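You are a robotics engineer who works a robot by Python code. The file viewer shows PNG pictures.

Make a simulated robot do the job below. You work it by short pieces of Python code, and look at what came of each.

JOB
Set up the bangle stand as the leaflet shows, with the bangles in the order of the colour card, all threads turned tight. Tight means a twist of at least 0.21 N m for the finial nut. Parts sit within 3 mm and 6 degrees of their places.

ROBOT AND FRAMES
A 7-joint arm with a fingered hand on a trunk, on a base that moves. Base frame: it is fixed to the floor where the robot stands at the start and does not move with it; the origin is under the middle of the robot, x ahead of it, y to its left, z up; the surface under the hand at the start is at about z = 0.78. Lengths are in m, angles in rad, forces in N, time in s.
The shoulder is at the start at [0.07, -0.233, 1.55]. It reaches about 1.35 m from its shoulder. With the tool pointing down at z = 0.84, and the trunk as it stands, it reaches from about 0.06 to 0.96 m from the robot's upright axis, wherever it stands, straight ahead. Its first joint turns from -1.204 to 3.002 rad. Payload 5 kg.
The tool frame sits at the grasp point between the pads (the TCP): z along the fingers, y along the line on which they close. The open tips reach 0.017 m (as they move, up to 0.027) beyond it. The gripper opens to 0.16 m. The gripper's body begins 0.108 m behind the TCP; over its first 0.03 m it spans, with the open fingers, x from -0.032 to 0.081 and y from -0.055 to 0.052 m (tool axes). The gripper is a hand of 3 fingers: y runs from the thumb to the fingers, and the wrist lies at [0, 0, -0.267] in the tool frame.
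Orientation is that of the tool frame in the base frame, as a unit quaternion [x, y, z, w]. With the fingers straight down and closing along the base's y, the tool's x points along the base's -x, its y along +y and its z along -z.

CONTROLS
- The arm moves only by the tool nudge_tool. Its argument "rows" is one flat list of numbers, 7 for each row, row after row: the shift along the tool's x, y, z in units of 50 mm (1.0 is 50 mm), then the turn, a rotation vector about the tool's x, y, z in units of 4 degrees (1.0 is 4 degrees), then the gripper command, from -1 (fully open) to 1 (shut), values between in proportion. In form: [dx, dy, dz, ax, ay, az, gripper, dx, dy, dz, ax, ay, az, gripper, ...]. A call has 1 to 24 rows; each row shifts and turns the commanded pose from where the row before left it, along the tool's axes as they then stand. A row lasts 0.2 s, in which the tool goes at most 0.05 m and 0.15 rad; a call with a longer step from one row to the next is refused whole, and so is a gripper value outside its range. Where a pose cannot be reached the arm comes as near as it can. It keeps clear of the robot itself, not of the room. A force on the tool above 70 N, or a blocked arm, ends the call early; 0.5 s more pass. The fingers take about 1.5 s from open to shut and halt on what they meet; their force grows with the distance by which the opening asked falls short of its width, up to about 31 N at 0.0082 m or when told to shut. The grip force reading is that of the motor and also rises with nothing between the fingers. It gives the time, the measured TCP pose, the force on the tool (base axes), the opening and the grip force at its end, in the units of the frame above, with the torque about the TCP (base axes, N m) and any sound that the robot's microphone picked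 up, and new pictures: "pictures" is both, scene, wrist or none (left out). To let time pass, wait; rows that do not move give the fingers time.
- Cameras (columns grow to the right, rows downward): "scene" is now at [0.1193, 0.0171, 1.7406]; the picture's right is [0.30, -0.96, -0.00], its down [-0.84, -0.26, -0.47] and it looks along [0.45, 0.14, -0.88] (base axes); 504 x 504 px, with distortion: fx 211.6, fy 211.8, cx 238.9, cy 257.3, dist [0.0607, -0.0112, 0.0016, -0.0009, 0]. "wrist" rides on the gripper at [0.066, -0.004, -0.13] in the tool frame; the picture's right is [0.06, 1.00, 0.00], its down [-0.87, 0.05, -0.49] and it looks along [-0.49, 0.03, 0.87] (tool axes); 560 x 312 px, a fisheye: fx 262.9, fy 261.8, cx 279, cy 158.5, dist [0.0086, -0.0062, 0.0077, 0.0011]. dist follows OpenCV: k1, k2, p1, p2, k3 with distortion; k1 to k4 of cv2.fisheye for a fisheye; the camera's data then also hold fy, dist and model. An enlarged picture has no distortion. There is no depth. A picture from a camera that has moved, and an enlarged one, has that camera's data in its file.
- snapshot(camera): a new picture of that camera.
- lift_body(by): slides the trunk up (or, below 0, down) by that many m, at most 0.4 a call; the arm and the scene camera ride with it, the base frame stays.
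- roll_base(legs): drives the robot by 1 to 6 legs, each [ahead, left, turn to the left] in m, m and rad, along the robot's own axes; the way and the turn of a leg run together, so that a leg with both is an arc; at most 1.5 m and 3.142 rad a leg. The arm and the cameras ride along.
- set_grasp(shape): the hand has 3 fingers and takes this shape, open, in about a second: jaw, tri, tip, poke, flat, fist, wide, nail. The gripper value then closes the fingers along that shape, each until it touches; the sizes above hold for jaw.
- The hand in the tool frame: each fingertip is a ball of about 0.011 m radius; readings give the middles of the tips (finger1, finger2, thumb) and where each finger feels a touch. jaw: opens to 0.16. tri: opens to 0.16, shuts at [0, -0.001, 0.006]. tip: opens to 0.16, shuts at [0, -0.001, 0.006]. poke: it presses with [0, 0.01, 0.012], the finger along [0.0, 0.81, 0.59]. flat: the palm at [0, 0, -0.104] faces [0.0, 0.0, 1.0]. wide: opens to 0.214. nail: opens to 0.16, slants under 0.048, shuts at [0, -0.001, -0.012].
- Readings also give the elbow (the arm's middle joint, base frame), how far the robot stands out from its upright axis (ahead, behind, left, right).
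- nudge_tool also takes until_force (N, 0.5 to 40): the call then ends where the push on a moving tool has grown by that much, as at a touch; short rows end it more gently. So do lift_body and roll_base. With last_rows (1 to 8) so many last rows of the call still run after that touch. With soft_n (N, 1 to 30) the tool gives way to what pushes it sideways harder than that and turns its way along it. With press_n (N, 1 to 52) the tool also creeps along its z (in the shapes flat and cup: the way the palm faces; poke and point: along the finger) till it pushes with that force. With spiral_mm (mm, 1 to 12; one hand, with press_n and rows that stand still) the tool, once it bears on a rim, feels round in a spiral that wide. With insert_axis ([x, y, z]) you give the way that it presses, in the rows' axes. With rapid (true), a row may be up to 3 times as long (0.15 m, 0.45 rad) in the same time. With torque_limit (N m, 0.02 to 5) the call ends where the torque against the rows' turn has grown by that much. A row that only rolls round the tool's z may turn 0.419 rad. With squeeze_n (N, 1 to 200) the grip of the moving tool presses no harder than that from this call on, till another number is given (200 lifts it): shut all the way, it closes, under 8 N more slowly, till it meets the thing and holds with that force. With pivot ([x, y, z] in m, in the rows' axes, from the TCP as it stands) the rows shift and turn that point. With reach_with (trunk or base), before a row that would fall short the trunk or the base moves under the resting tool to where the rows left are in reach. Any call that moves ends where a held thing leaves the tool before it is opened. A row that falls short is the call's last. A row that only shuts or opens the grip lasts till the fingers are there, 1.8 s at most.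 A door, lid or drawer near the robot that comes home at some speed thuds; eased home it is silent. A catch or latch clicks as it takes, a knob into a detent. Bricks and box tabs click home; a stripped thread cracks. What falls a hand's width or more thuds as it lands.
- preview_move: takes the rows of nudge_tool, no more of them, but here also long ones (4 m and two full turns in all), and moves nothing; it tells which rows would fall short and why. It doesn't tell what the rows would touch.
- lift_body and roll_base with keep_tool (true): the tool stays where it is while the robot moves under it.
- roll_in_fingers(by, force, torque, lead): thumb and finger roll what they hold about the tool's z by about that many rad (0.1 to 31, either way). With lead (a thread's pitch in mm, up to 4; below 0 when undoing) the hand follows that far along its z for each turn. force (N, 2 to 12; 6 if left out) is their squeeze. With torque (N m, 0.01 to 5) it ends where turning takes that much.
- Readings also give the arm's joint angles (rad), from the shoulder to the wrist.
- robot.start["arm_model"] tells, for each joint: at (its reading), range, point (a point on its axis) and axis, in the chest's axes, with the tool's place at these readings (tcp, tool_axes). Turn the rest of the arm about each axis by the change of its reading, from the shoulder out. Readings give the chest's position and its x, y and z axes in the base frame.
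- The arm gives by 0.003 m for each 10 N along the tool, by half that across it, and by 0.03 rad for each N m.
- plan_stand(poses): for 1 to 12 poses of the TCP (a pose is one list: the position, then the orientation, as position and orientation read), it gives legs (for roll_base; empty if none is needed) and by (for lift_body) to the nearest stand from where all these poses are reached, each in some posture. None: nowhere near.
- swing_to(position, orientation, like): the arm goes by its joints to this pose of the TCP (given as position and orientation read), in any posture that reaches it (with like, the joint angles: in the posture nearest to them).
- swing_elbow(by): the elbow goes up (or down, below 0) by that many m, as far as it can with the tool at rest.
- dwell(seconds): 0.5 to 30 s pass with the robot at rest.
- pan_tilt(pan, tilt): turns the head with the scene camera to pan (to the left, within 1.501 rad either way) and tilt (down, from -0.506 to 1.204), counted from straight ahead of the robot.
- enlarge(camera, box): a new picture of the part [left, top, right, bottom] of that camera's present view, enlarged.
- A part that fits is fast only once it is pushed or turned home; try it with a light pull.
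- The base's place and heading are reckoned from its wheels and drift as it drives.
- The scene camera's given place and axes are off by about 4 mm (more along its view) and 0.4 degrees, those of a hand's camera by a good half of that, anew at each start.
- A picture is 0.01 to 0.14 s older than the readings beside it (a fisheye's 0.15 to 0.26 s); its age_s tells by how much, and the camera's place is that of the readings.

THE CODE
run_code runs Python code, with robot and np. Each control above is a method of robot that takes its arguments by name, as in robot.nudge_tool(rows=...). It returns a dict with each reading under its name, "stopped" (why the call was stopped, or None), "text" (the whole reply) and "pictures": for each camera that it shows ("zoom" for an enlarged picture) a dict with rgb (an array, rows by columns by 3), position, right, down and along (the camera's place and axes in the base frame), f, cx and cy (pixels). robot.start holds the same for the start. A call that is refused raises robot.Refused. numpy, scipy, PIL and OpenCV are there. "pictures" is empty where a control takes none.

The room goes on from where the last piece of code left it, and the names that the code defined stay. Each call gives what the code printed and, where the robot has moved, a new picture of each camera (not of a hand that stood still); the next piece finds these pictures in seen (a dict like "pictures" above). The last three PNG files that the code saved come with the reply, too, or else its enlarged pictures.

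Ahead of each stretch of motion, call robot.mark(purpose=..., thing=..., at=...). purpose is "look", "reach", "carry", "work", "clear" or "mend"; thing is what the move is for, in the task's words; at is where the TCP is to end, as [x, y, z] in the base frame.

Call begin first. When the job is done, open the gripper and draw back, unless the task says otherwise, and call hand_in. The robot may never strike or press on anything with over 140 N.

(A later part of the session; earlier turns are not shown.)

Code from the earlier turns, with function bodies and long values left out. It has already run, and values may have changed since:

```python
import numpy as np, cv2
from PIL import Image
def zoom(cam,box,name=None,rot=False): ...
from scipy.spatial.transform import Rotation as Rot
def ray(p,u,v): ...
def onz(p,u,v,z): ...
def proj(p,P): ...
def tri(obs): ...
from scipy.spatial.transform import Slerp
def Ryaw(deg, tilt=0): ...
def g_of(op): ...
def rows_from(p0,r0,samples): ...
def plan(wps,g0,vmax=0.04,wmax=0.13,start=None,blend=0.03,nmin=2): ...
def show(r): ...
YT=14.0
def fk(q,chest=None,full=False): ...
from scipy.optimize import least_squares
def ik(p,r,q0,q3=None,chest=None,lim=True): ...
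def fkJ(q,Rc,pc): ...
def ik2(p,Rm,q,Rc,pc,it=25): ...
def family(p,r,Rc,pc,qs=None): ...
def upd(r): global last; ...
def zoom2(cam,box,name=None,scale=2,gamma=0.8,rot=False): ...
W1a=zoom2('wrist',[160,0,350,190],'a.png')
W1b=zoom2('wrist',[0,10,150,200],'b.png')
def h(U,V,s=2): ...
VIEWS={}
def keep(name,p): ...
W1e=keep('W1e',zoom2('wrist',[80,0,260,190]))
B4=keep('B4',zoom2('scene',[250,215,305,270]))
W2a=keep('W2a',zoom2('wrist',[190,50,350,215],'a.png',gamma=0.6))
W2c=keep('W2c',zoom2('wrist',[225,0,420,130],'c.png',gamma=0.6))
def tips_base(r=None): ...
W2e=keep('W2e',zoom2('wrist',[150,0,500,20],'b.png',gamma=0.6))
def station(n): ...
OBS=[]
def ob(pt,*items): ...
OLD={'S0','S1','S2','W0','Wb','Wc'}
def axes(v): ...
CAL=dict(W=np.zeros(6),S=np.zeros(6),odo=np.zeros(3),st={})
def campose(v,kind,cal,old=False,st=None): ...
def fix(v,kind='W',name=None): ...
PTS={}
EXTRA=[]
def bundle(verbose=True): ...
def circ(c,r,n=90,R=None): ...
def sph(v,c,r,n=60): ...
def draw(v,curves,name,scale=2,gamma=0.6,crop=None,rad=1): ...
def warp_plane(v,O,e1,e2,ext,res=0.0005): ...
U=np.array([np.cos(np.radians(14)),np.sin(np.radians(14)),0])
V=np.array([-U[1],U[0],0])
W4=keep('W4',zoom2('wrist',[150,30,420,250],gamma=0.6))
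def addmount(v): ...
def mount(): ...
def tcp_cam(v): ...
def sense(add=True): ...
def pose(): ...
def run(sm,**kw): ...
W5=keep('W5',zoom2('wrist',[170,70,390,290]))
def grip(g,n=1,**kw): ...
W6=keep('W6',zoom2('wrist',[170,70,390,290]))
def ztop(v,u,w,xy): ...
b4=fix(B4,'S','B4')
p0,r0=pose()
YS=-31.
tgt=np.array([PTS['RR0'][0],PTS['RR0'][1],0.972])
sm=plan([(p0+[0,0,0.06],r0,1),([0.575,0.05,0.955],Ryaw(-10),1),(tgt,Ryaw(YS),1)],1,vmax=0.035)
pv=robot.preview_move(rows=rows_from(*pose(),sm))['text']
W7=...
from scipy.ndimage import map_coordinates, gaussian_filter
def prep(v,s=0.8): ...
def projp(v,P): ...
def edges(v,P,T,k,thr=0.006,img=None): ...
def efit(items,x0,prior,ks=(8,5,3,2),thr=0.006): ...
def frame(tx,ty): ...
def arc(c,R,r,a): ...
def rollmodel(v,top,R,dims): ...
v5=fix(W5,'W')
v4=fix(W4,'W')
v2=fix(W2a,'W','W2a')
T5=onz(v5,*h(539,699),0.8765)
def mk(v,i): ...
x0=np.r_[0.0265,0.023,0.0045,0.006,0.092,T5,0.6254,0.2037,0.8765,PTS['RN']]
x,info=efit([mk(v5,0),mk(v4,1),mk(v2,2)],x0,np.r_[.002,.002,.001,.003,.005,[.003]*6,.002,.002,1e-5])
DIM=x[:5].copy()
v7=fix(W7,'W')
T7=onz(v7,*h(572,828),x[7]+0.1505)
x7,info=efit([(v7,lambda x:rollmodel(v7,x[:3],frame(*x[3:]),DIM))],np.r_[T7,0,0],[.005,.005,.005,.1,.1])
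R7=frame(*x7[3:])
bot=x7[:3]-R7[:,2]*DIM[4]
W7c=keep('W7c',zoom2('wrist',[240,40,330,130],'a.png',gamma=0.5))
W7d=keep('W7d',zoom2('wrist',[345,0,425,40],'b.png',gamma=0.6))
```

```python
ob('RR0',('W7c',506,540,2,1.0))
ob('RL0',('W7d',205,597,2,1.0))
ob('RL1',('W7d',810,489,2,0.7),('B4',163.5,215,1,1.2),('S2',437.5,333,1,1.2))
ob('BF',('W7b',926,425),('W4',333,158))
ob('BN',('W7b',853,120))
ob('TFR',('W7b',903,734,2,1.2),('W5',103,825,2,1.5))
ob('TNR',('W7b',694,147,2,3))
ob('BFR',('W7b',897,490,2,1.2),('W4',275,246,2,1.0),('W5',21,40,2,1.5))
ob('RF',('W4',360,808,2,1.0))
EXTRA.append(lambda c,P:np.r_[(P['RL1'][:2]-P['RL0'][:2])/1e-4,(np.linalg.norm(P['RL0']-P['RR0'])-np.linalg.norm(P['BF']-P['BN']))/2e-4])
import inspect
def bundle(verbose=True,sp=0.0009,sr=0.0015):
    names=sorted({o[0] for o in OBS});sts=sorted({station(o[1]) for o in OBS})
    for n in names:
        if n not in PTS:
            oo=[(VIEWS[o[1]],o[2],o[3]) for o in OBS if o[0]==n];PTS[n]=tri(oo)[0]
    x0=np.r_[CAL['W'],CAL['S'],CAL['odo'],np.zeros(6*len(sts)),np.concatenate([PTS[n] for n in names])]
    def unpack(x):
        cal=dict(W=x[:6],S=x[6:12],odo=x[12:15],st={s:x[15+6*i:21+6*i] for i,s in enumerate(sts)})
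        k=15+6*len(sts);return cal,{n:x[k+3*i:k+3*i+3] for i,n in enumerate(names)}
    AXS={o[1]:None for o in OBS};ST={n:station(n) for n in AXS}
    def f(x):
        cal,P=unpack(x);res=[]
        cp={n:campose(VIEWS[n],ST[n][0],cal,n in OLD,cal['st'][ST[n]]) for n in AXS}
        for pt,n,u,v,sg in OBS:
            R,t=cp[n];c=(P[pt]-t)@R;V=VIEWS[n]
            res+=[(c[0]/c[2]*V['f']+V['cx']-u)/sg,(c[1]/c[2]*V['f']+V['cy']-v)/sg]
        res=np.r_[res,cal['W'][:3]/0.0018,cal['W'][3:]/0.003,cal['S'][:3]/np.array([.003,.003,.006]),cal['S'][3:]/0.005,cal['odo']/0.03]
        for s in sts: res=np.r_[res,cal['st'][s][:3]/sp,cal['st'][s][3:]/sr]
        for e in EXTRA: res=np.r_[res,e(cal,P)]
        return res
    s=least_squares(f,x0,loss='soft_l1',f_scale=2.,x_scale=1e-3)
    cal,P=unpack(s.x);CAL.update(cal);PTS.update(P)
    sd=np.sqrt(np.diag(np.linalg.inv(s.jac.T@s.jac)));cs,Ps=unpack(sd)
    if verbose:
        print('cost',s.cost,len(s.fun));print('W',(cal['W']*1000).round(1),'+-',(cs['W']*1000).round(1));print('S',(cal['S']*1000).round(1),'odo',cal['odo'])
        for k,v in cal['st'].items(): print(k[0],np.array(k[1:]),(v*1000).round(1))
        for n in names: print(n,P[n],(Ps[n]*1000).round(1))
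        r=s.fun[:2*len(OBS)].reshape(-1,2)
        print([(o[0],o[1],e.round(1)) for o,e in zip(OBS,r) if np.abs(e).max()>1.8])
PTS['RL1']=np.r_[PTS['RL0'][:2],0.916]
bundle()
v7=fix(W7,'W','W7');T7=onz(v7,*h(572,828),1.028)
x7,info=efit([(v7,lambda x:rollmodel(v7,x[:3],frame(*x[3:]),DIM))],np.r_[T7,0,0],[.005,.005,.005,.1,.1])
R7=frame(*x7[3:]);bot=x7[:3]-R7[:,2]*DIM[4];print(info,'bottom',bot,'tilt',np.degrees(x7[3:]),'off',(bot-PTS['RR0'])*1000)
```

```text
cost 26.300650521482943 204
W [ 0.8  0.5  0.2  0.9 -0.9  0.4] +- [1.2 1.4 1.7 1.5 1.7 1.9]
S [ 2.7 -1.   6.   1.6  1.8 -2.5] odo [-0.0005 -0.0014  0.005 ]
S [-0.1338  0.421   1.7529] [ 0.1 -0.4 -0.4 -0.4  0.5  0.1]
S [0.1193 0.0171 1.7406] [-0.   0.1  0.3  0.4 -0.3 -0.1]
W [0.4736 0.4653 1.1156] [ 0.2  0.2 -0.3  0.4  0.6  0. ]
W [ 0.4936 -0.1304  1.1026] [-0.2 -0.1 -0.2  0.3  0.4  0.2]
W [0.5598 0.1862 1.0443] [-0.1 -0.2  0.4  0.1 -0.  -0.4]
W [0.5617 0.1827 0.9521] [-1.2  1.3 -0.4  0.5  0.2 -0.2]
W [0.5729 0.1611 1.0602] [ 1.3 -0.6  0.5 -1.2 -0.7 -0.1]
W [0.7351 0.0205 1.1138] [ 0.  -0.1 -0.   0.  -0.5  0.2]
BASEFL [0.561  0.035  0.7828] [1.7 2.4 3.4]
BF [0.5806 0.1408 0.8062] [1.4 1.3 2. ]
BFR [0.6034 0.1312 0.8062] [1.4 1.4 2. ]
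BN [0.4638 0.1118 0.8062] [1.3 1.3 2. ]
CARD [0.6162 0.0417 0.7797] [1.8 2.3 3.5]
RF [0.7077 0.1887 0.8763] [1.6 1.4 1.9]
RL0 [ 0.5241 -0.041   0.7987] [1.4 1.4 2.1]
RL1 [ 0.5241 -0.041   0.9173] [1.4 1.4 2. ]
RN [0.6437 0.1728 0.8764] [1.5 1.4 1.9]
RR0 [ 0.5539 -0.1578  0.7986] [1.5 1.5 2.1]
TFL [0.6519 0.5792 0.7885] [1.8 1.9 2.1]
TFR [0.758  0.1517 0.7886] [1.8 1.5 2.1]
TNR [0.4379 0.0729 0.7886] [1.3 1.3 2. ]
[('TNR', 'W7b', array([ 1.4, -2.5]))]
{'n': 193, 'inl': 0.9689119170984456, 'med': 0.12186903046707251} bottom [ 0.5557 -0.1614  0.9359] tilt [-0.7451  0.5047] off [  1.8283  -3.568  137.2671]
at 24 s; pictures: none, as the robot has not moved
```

```python
def place_pose(objp,objR,goalp,goalR=np.eye(3)):
    """TCP pose that takes the held object from (objp,objR) to (goalp,goalR)"""
    p,R=pose();D=Rot.from_matrix(goalR@objR.T)
    return np.array(goalp)+D.apply(p-objp),D*R
RR=PTS['RR0'].copy();RL=PTS['RL0'].copy()
pa,Ra=place_pose(bot,R7,[RR[0],RR[1],0.926])
pb,_=place_pose(bot,R7,[RR[0],RR[1],RR[2]-0.002])
p0,r0=pose()
sm=[(p0+(pa-p0)*0.5,Slerp([0,1],Rot.concatenate([r0,Ra]))(0.5),1),(pa,Ra,1)]
n=13
sm+=[(pa+(pb-pa)*(i+1)/n,Ra,1) for i in range(n)]
r=run(sm,until_force=5)
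W8=keep('W8',zoom2('wrist',[150,0,420,290],'a.png',gamma=0.6))
```

```text
t 28.0 stop stopped in row 9: the force on the tool changed by as much as was asked; the commanded pose now lies on the row's line, as far along as the tool got pos [ 0.5499 -0.1567  0.9066] rd [ 0.1  0.5 -0.8] err [-0.8  0.5 73.7] rot [-0.25 -0.19 -0.09] F [0.1, -3.3, -2.6] T [-0.02, -0.01, -0.05] op 0.0435 gf 19.6 touch [[0.0108, 0.0238, 0.005], [-0.0141, 0.0265, 0.0056], [-0.0015, -0.0236, 0.005]] []
at 28 s; pictures: scene, wrist, a.png
```

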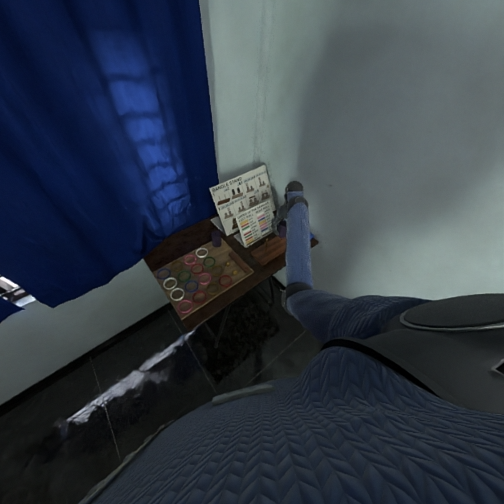

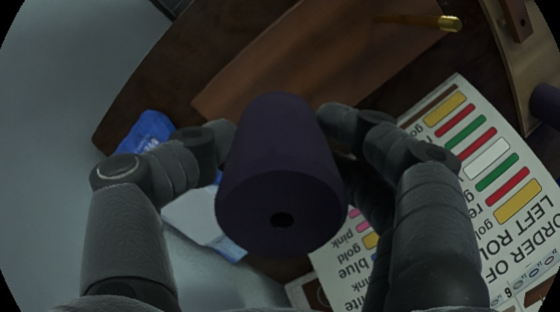

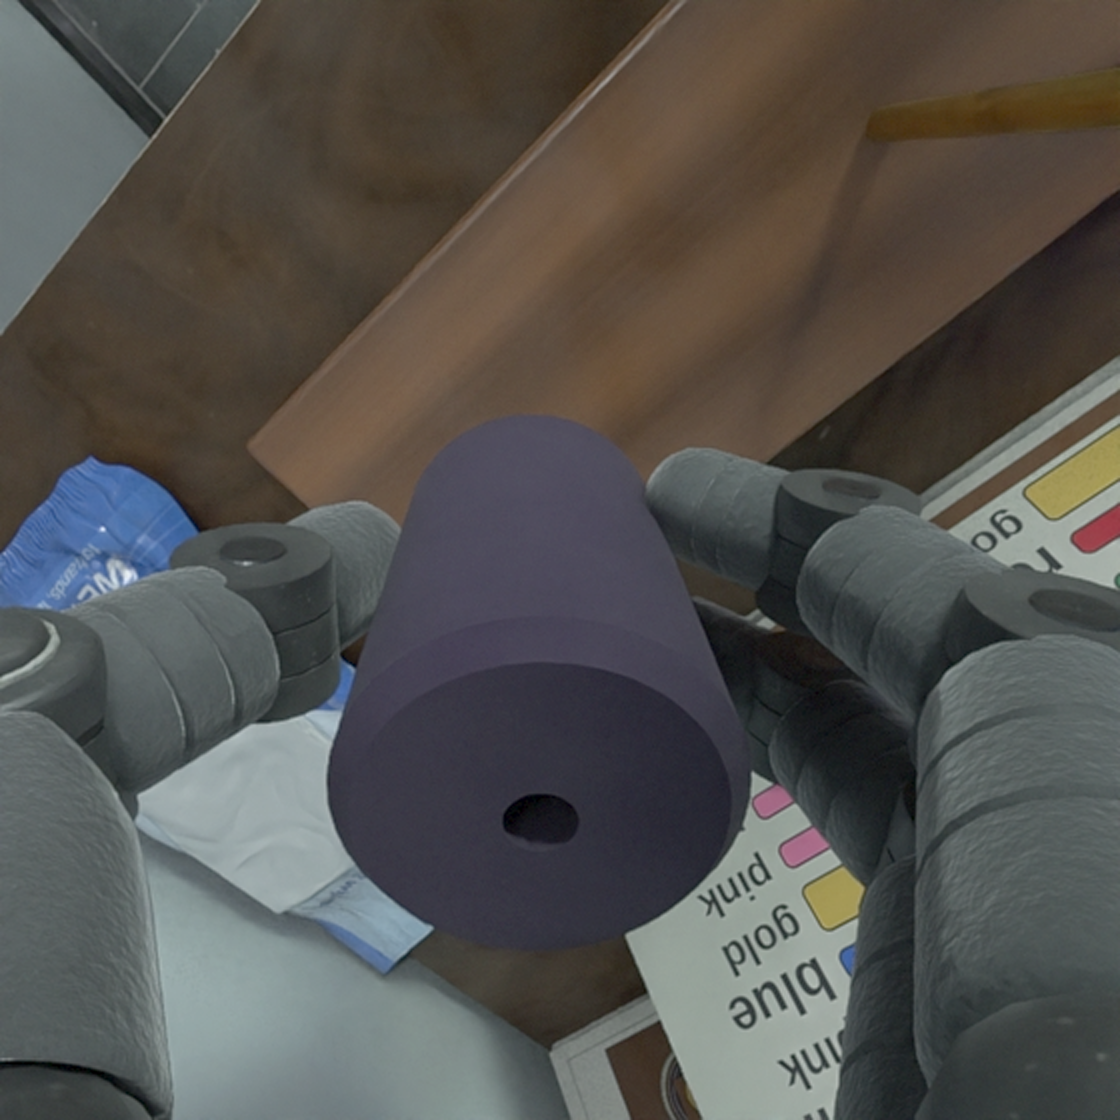

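```python
p0,r0=pose()
pe=np.array([p0[0]+0.0002,p0[1]-0.0008,pb[2]])
n=8
sm=[(np.r_[pe[:2],p0[2]+(pe[2]-p0[2])*f],r0,1) for f in np.r_[np.linspace(0.13,0.92,7),0.96,1.0]]
r=run(sm,until_force=8)
W9=keep('W9',zoom2('wrist',[150,0,420,290],'a.png',gamma=0.6))
v=fix(W9,'W');T=onz(v,*h(540,822),0.8906)
x,info=efit([(v,lambda x:rollmodel(v,x[:3],frame(*x[3:]),DIM))],np.r_[T,0,0],[.005,.005,.005,.1,.1]);print(x,info)
```

```text
t 31.9 stop stopped in row 9: the force on the tool changed by as much as was asked; the commanded pose now lies on the row's line, as far along as the tool got pos [ 0.5507 -0.1571  0.8377] rd [-0.3 -0.1 -1.4] err [0.7 0.4 4.8] rot [ 0.03 -0.07  0.04] F [-2.4, 0.7, 1.3] T [-0.06, 0.01, -0.01] op 0.0432 gf 20.3 touch [[0.0123, 0.0246, 0.0059], [-0.0132, 0.0261, 0.0067], [-0.0022, -0.0251, 0.0049]] []
[ 0.5537 -0.1583  0.8942 -0.     -0.0026] {'n': 192, 'inl': 0.9739583333333334, 'med': 0.10643886603955217}
at 32 s; pictures: scene, wrist, a.png
```

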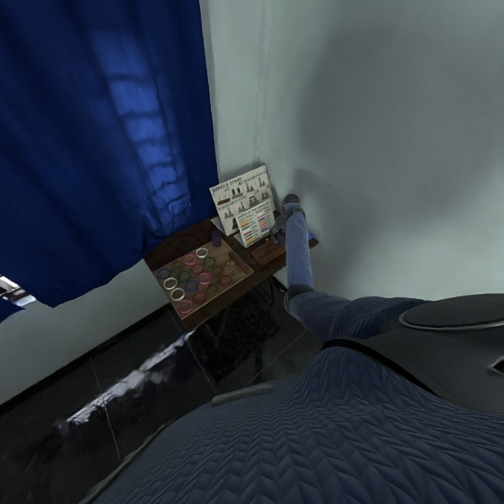

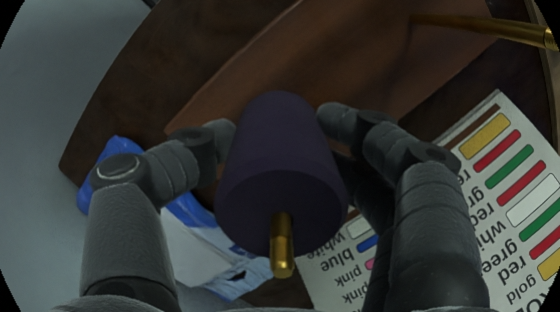

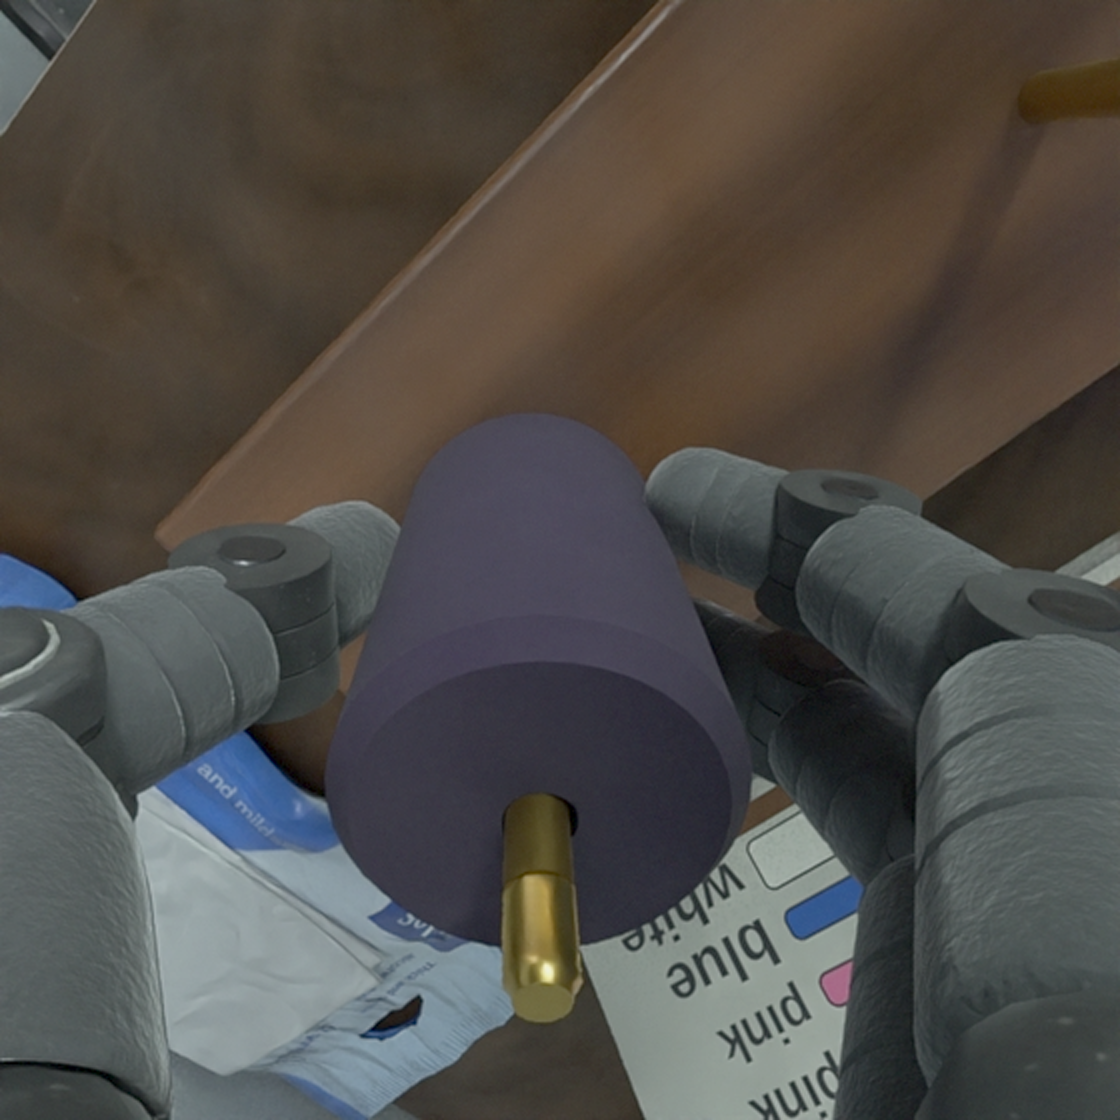

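```python
def UV(u,v,z): return U*u+V*v+np.array([0,0,z])
p0,r0=pose();go=g_of(0.085)
robot.mark(purpose='clear',thing='first velvet roll',at=[p0[0],p0[1],0.95])
r=grip(go)
W10=keep('W10',zoom2('wrist',[150,0,420,290]))
v=fix(W10,'W');x,info=efit([(v,lambda x:rollmodel(v,x[:3],frame(*x[3:]),DIM))],x,[.005,.005,.005,.1,.1]);print(x,info)
p0,r0=pose()
RF=PTS['RF'];tgt=np.array([RF[0],RF[1],0.918])
sm=plan([(np.r_[p0[:2],0.965],r0,go),(UV(0.53,-0.12,0.96),Ryaw(-15),go),(UV(0.63,0.005,0.945),Ryaw(10),go),(tgt,Ryaw(YT),go)],go,vmax=0.04,blend=0.025)
pv=robot.preview_move(rows=rows_from(*pose(),sm))['text'];print(len(sm),pv)
if 'every row' in pv:
    robot.mark(purpose='reach',thing='second velvet roll',at=[RF[0],RF[1],0.823])
    r=run(sm);print(r['joint angles'])
    W11=keep('W11',zoom2('wrist',[170,30,390,250]))
    v=fix(W11,'W');x,info=efit([(v,lambda x:rollmodel(v,x[:3],np.eye(3),DIM))],RF,[.005,.005,.005],ks=(14,8,5,3,2));print(x,info)
    draw(v,[rollmodel(v,x,np.eye(3),DIM)[0]],'a.png')
```

```text
t 33.3 stop None pos [ 0.5511 -0.1572  0.8372] F [0.5, -0.6, -0.8] T [0.01, 0.03, -0.01] op 0.0851 gf 0.0 tips [[0.0148, 0.0534, 0.0074], [-0.0149, 0.0527, 0.007], [-0.0001, -0.054, 0.0044]] touch None []
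[ 0.5537 -0.1586  0.8941  0.0003 -0.0023] {'n': 205, 'inl': 0.9804878048780488, 'med': 0.07752077917191766}
16 every row is in reach
fingertips at the last pose, as now bent (base frame): [[0.679, 0.236, 0.911], [0.708, 0.244, 0.911], [0.72, 0.136, 0.913]]
t 37.0 stop None pos [0.7054 0.1873 0.9158] rd [-0.7 -0.1 -1.1] err [-2.3 -1.4 -2.2] rot [0.25 0.22 0.26] F [0.0, 1.0, 0.5] T [-0.04, -0.01, -0.02] op 0.0852 gf 0.1 touch None []
[0.684, 0.0, 0.12, 1.058, -0.421, -1.754, -1.513]
[0.7096 0.188  0.8759] {'n': 189, 'inl': 0.9682539682539683, 'med': 0.20953537179830198}
at 37 s; pictures: scene, wrist, a.png
```

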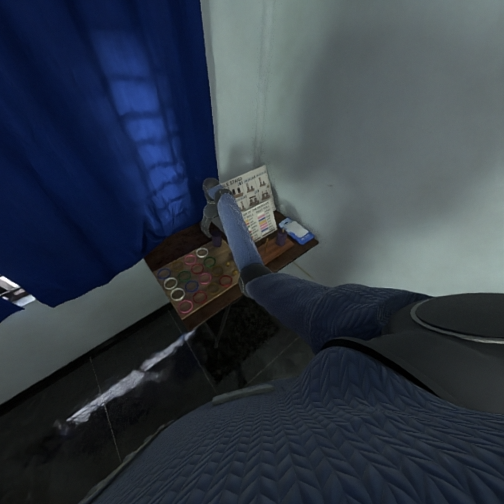

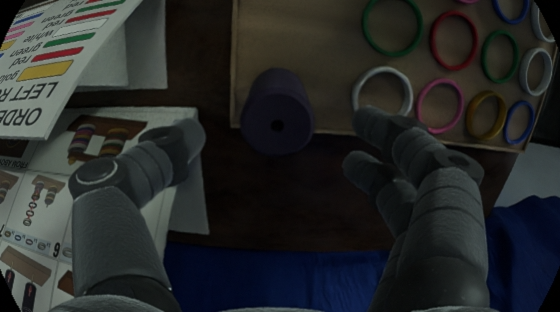

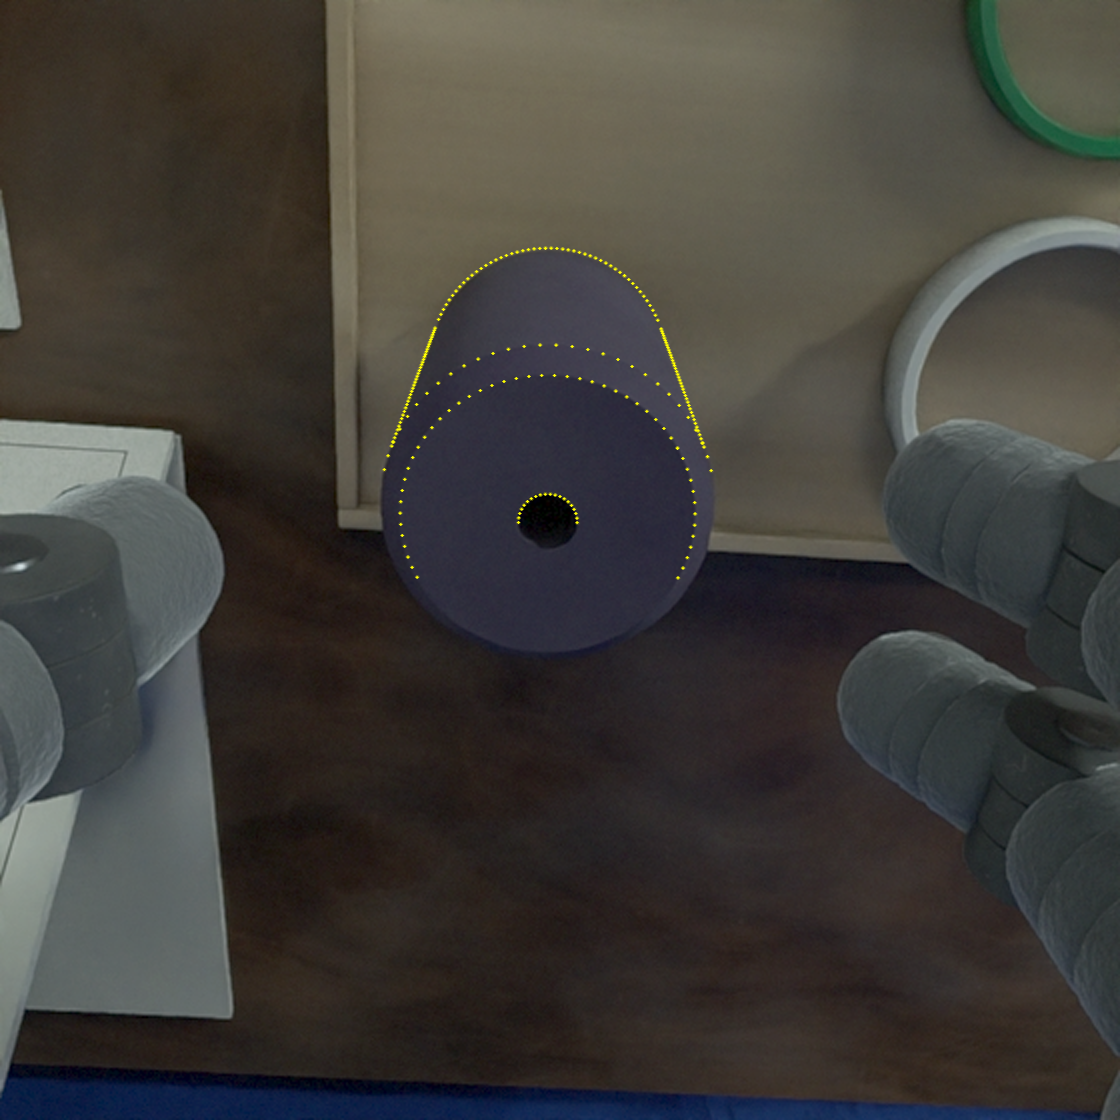

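```python
tgt=np.array([x[0]-0.001,x[1],0.8215])
sm=plan([([tgt[0],tgt[1],0.897],Ryaw(YT),go),(tgt,Ryaw(YT),go)],go,vmax=0.02)
r=run(sm,until_force=4)
if not r['stopped']:
    W12=keep('W12',zoom2('wrist',[170,70,390,290]))
    v=fix(W12,'W');x12,info=efit([(v,lambda x:rollmodel(v,x[:3],np.eye(3),DIM))],x,[.005,.005,.005],ks=(20,14,8,5,3,2));print(x12,info)
    if info['inl']>0.85 and np.linalg.norm(x12[:2]-pose()[0][:2])<0.007:
        r=grip(1.0,squeeze_n=20)
```

```text
t 41.1 stop None pos [0.7098 0.1882 0.8221] rd [ 0.1 -0.4  1.2] err [1.2 0.2 0.6] rot [ 0.13 -0.16  0.2 ] F [1.0, 0.0, -0.3] T [-0.02, -0.02, 0.03] op 0.0852 gf 0.1 touch None []
[0.7085 0.1876 0.874 ] {'n': 188, 'inl': 0.9574468085106383, 'med': 0.23968410786641836}
t 43.0 stop None pos [0.7105 0.1893 0.8211] F [0.4, -0.9, 1.1] T [-0.02, 0.01, -0.02] op 0.045 gf 20.3 tips [[0.0151, 0.0337, 0.0059], [-0.015, 0.0332, 0.006], [0.0001, -0.034, 0.0047]] touch [[0.0126, 0.0261, 0.0053], [-0.0117, 0.0249, 0.0059], [0.0014, -0.0253, 0.0053]] []
at 43 s; pictures: scene, wrist, 094_zoom.png
```

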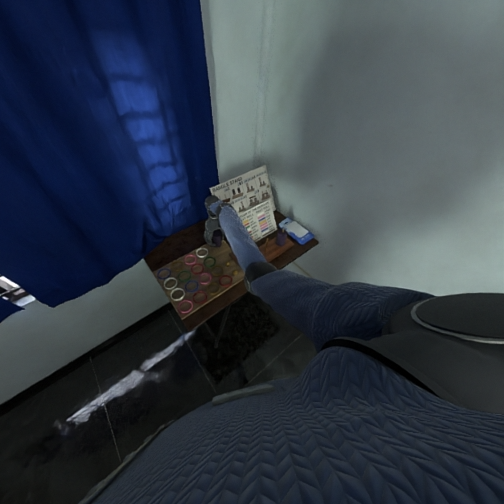

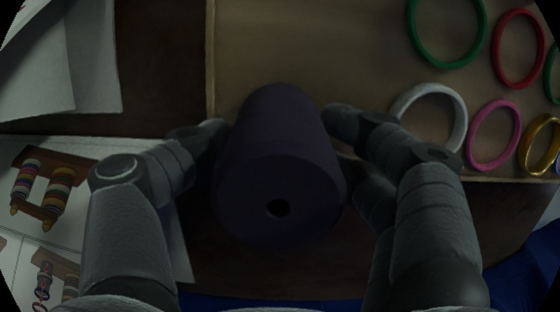

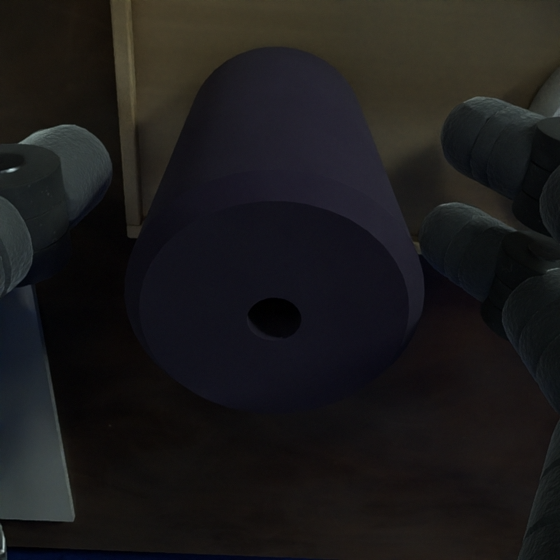

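```python
p0,r0=pose()
tgt=np.array([RL[0],RL[1],0.966])
sm=plan([(p0+[0,0,0.05],r0,1),(UV(0.62,0.005,0.925),Ryaw(5),1),(UV(0.53,-0.10,0.966),Ryaw(-20),1),(tgt,Ryaw(YS),1)],1,vmax=0.035,blend=0.03)
pv=robot.preview_move(rows=rows_from(*pose(),sm))['text'];print(len(sm),pv)
if 'every row' in pv:
    robot.mark(purpose='carry',thing='second velvet roll onto the left rod',at=[tgt[0],tgt[1],0.838])
    r=run(sm);print(r['joint angles'])
    W13=keep('W13',zoom2('wrist',[170,0,390,290]))
    W13c=keep('W13c',zoom2('wrist',[240,40,330,130],'b.png',gamma=0.5))
    v=fix(W13,'W');T=pose()[0]+[0,0,0.054]
    x,info=efit([(v,lambda x:rollmodel(v,x[:3],frame(*x[3:]),DIM))],np.r_[T,0,0],[.005,.005,.005,.1,.1],ks=(16,12,8,5,3,2));print(x,info)
    draw(v,[rollmodel(v,x[:3],frame(*x[3:]),DIM)[0],circ(RL,.004,16)],'a.png')
```

```text
14 every row is in reach
fingertips at the last pose, as now bent (base frame): [[0.527, -0.003, 0.963], [0.553, -0.019, 0.964], [0.505, -0.069, 0.965]]
t 46.3 stop None pos [ 0.5215 -0.0402  0.9685] rd [ 0.2 -1.1  0.6] err [-2.6  0.8  2.5] rot [-0.39  0.06 -0.22] F [-0.2, 0.9, -1.8] T [0.0, 0.0, -0.02] op 0.044 gf 20.5 touch [[0.0128, 0.0262, 0.0067], [-0.0117, 0.0245, 0.0063], [0.0027, -0.0247, 0.0053]] []
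[0.422, 0.101, 0.368, 1.578, -0.173, -2.005, -1.26]
[ 0.521  -0.0382  1.0245 -0.0055  0.0069] {'n': 199, 'inl': 0.9698492462311558, 'med': 0.10116447223690428}
at 46 s; pictures: scene, wrist, b.png, a.png
```

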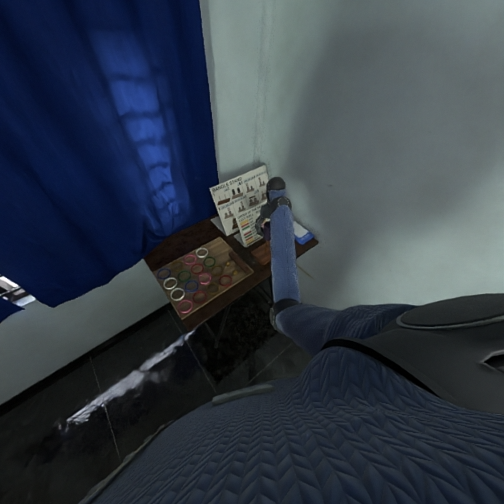

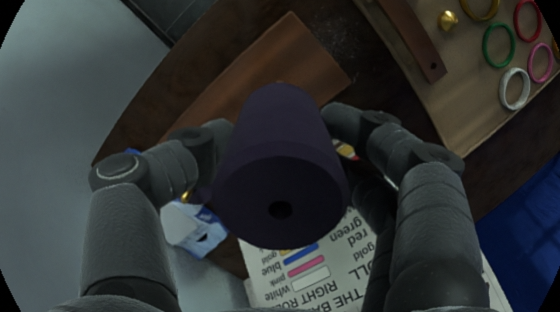

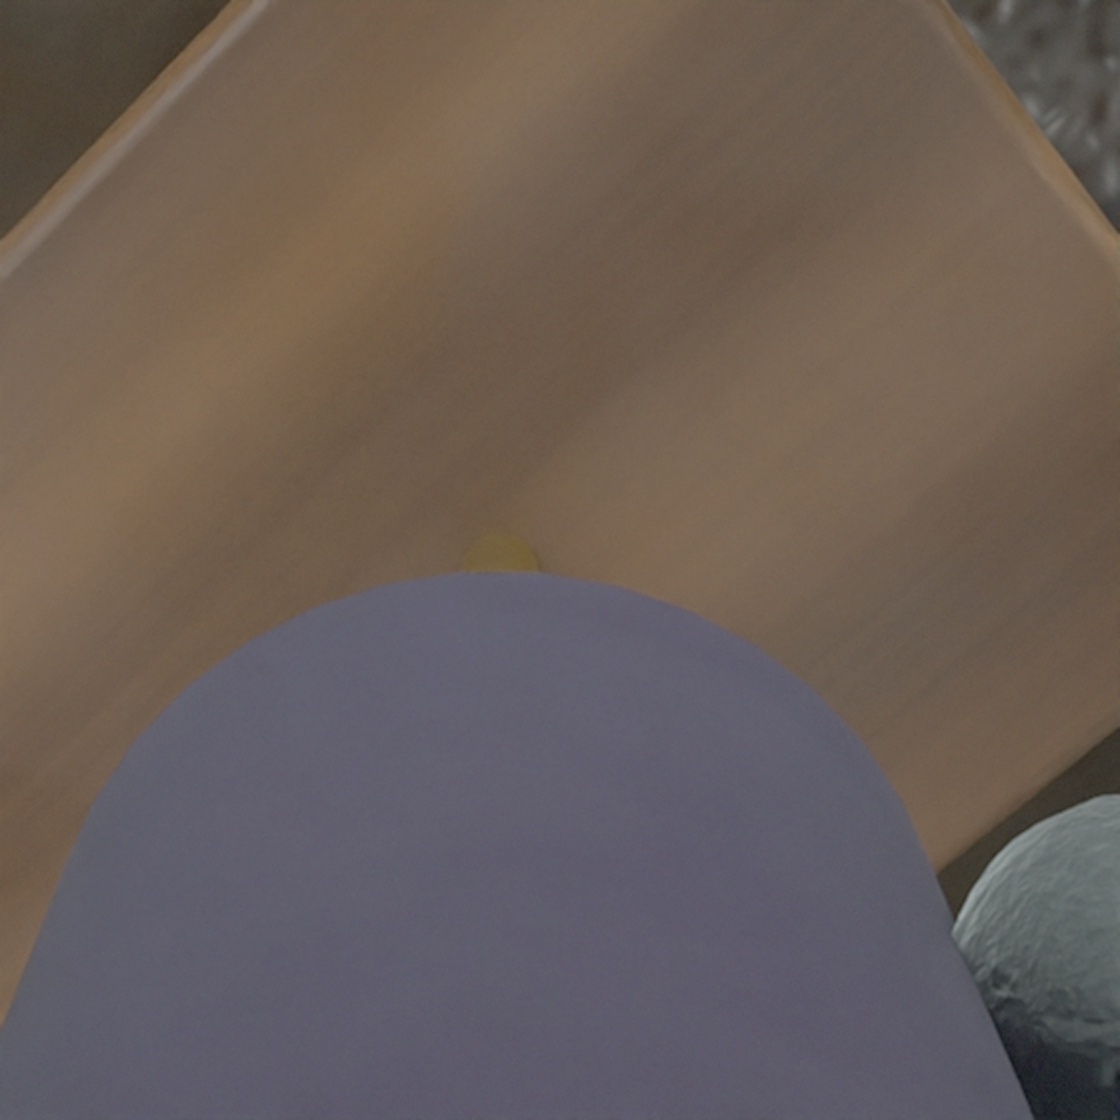

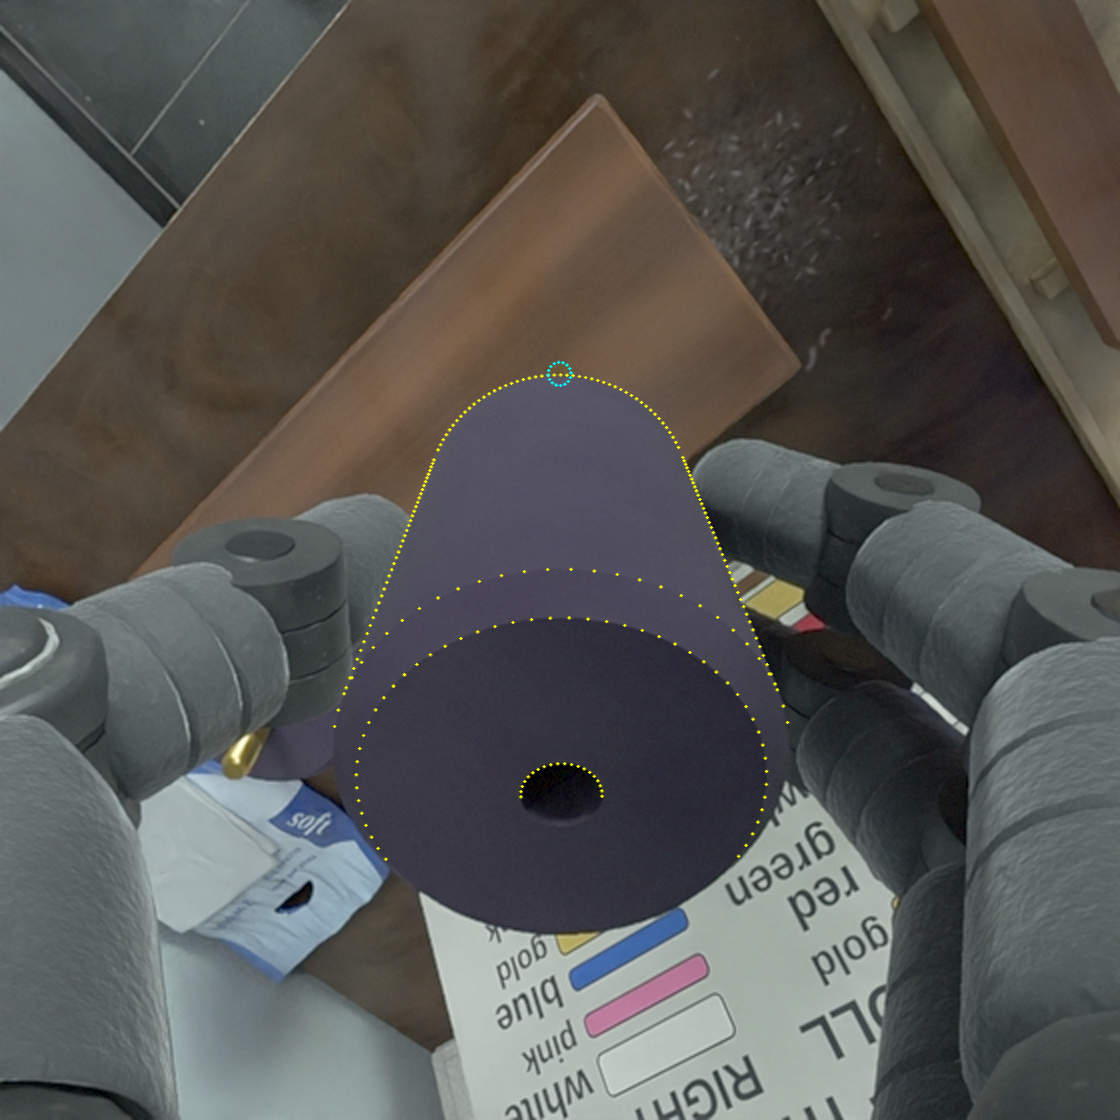

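```python
Rr=frame(*x[3:]);bot=x[:3]-Rr[:,2]*DIM[4]
rod=onz(fix(W13c,'W'),*h(501,572),0.800);print('rod',rod,'bot',bot,(rod-bot)*1000)
pa,Ra=place_pose(bot,Rr,[rod[0],rod[1],0.924])
pb,_=place_pose(bot,Rr,[rod[0],rod[1],0.799])
p0,r0=pose()
sm=[(p0+(pa-p0)*np.array([.7,.7,.4]),Slerp([0,1],Rot.concatenate([r0,Ra]))(0.7),1),(pa,Ra,1)]
sm+=[(pa+(pb-pa)*f,Ra,1) for f in np.r_[0.03,0.06,0.09,np.linspace(0.18,0.93,8),0.965,1]]
r=run(sm,until_force=7)
W14=keep('W14',zoom2('wrist',[150,0,420,290]))
v=fix(W14,'W');T=pose()[0]+[0,0,0.055]
x,info=efit([(v,lambda x:rollmodel(v,x[:3],frame(*x[3:]),DIM))],np.r_[T,0,0],[.005,.005,.005,.1,.1],ks=(16,12,8,5,3,2));print(x,info)
```

```text
rod [ 0.5246 -0.041   0.8   ] bot [ 0.5203 -0.0387  0.9324] [   4.2124   -2.2579 -132.3993]
t 52.4 stop stopped in row 15: the force on the tool changed by as much as was asked; the commanded pose now lies on the row's line, as far along as the tool got pos [ 0.5251 -0.0425  0.8457] rd [1.5 0.4 1.1] err [-0.4  0.1 10.6] rot [-0.06 -0.14  0.13] F [0.0, -3.1, -1.5] T [-0.04, 0.03, 0.01] op 0.0441 gf 20.0 touch [[0.0131, 0.0253, 0.0062], [-0.0115, 0.024, 0.006], [0.002, -0.0264, 0.0049]] []
[ 0.5236 -0.0415  0.9016  0.0004 -0.0011] {'n': 208, 'inl': 0.9807692307692307, 'med': 0.10739969217426205}
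at 52 s; pictures: scene, wrist, 106_zoom.png
```

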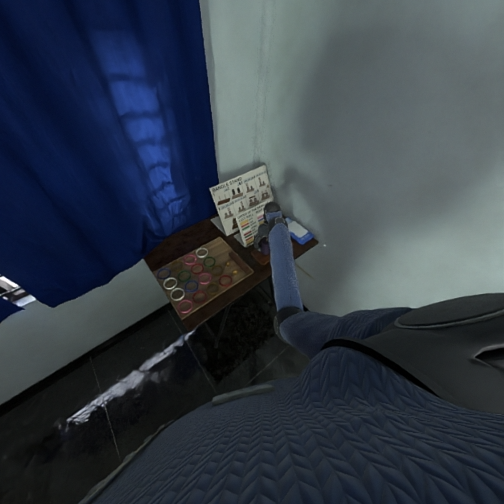

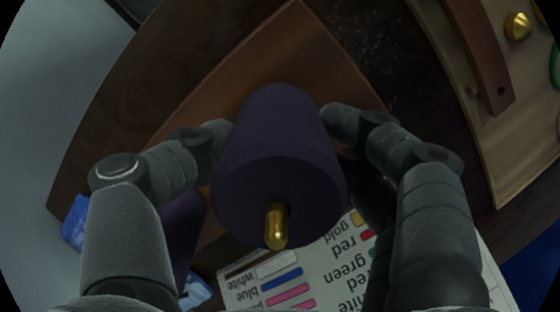

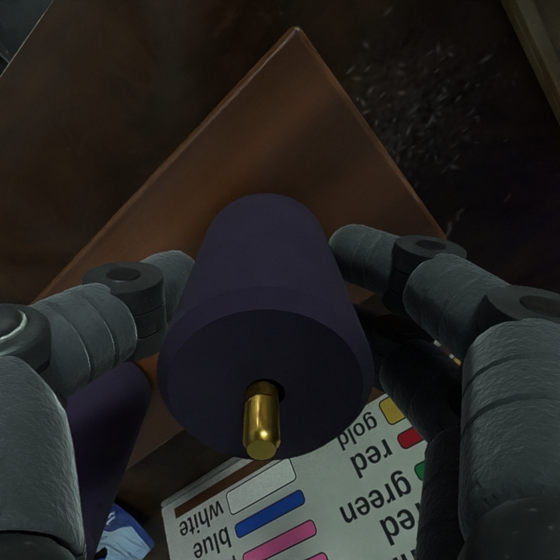

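```python
p0,r0=pose()
sm=[(p0+[0,-0.0007,-dz],r0,1) for dz in(0.004,0.007,0.0095,0.012)]
r=run(sm,until_force=8)
W15=keep('W15',zoom2('wrist',[150,0,420,290]))
v=fix(W15,'W');T=pose()[0]+[0,0,0.055]
x,info=efit([(v,lambda x:rollmodel(v,x[:3],frame(*x[3:]),DIM))],np.r_[T,0,0],[.005,.005,.005,.1,.1],ks=(16,12,8,5,3,2));print(x,info)
```

```text
t 53.5 stop None pos [ 0.5253 -0.0417  0.838 ] rd [ 1.  -0.1 -2. ] err [0.2 1.6 4.3] rot [-0.    0.02 -0.04] F [-2.4, 1.3, 5.9] T [0.04, 0.05, -0.01] op 0.0441 gf 20.0 touch [[0.0131, 0.0248, 0.0055], [-0.0126, 0.0242, 0.0061], [0.0021, -0.0261, 0.0049]] []
[ 0.5237 -0.0404  0.8943  0.     -0.0008] {'n': 205, 'inl': 0.9658536585365853, 'med': 0.11354151932679818}
at 53 s; pictures: scene, wrist, 110_zoom.png
```

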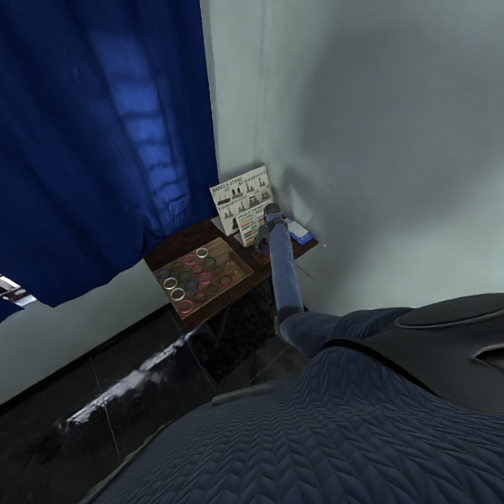

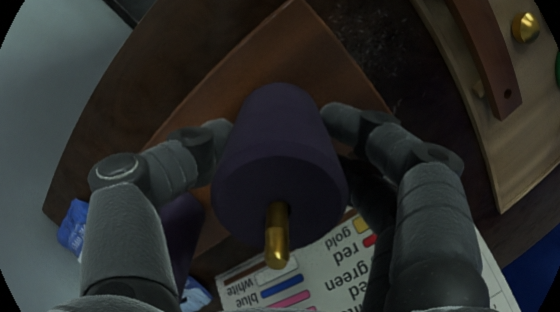

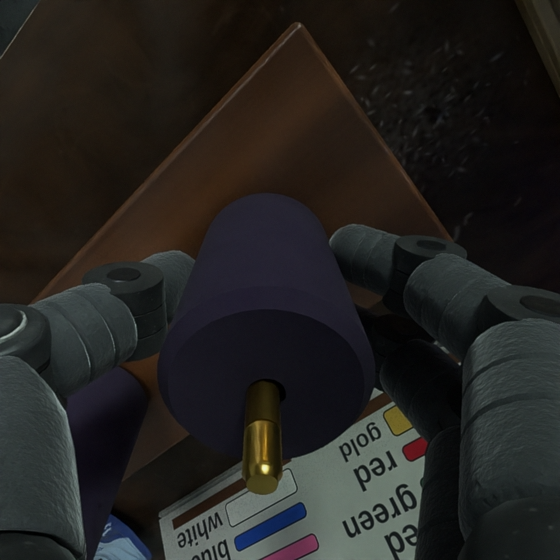

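```python
ZF=0.7843;ZB=0.802
COL=[['blue','gold','pink','white'],['white','green','red','green'],['white','blue','pink','gold'],['pink','red','gold','red']]
v1a=fix(W1a,'W','W1a');v1b=fix(W1b,'W','W1b');v2e=fix(W2e,'W','W2e');v2c=fix(W2c,'W','W2c');v1e=fix(W1e,'W','W1e')
c1b={(0,0):(1066,953),(0,1):(963,973),(0,2):(866,988),(0,3):(773,1007),(1,0):(1052,848),(1,1):(938,870),(1,2):(830,891),(1,3):(726,912),(2,0):(1032,712),(2,1):(904,742),(2,2):(783,769),(2,3):(664,797),(3,0):(1009,535),(3,1):(861,574),(3,2):(718,607),(3,3):(593,645)}
BG={k:onz(v1b,*h(*uv),0.791) for k,uv in c1b.items()}
for k,p in BG.items(): print(k,COL[k[0]][k[1]],p,round(p@U,4),round(p@V,4))
a=np.linspace(0,2*np.pi,72,endpoint=False)
def show_ring(v,c,name,ri=0.029,ro=0.0335,hh=0.007):
    draw(v,[circ([c[0],c[1],ZF+hh],ri),circ([c[0],c[1],ZF+hh],ro),circ([c[0],c[1],ZF],ri)],name)
A=warp_plane(v1b,[0,0,0.791],-V,-U,(-0.45,0.06,-0.8,-0.42),0.0005)
B=warp_plane(v2e,[0,0,0.791],-V,-U,(-0.45,0.06,-0.8,-0.42),0.0005)
Image.fromarray(np.clip((np.vstack([A,B])/255.)**0.6*255,0,255).astype(np.uint8)).save('a.png')
draw(v2c,[],'b.png',scale=3,crop=(850,0,1680,1350))
```

```text
(0, 0) blue [0.6147 0.5253 0.791 ] 0.7235 0.361
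(0, 1) gold [0.6353 0.4475 0.791 ] 0.7247 0.2805
(0, 2) pink [0.6521 0.3712 0.791 ] 0.7226 0.2024
(0, 3) white [0.6732 0.2946 0.791 ] 0.7245 0.123
(1, 0) white [0.5382 0.5066 0.791 ] 0.6447 0.3613
(1, 1) green [0.5567 0.4293 0.791 ] 0.644 0.2819
(1, 2) red [0.5751 0.3528 0.791 ] 0.6434 0.2031
(1, 3) green [0.5943 0.2757 0.791 ] 0.6433 0.1237
(2, 0) white [0.4605 0.4865 0.791 ] 0.5645 0.3606
(2, 1) blue [0.4799 0.4097 0.791 ] 0.5648 0.2814
(2, 2) pink [0.4984 0.3333 0.791 ] 0.5643 0.2028
(2, 3) gold [0.5185 0.2541 0.791 ] 0.5645 0.1211
(3, 0) pink [0.3839 0.4682 0.791 ] 0.4858 0.3614
(3, 1) red [0.4029 0.3909 0.791 ] 0.4855 0.2818
(3, 2) gold [0.4204 0.3121 0.791 ] 0.4834 0.2012
(3, 3) red [0.4406 0.2382 0.791 ] 0.4851 0.1245
at 53 s; pictures: a.png, b.png
```

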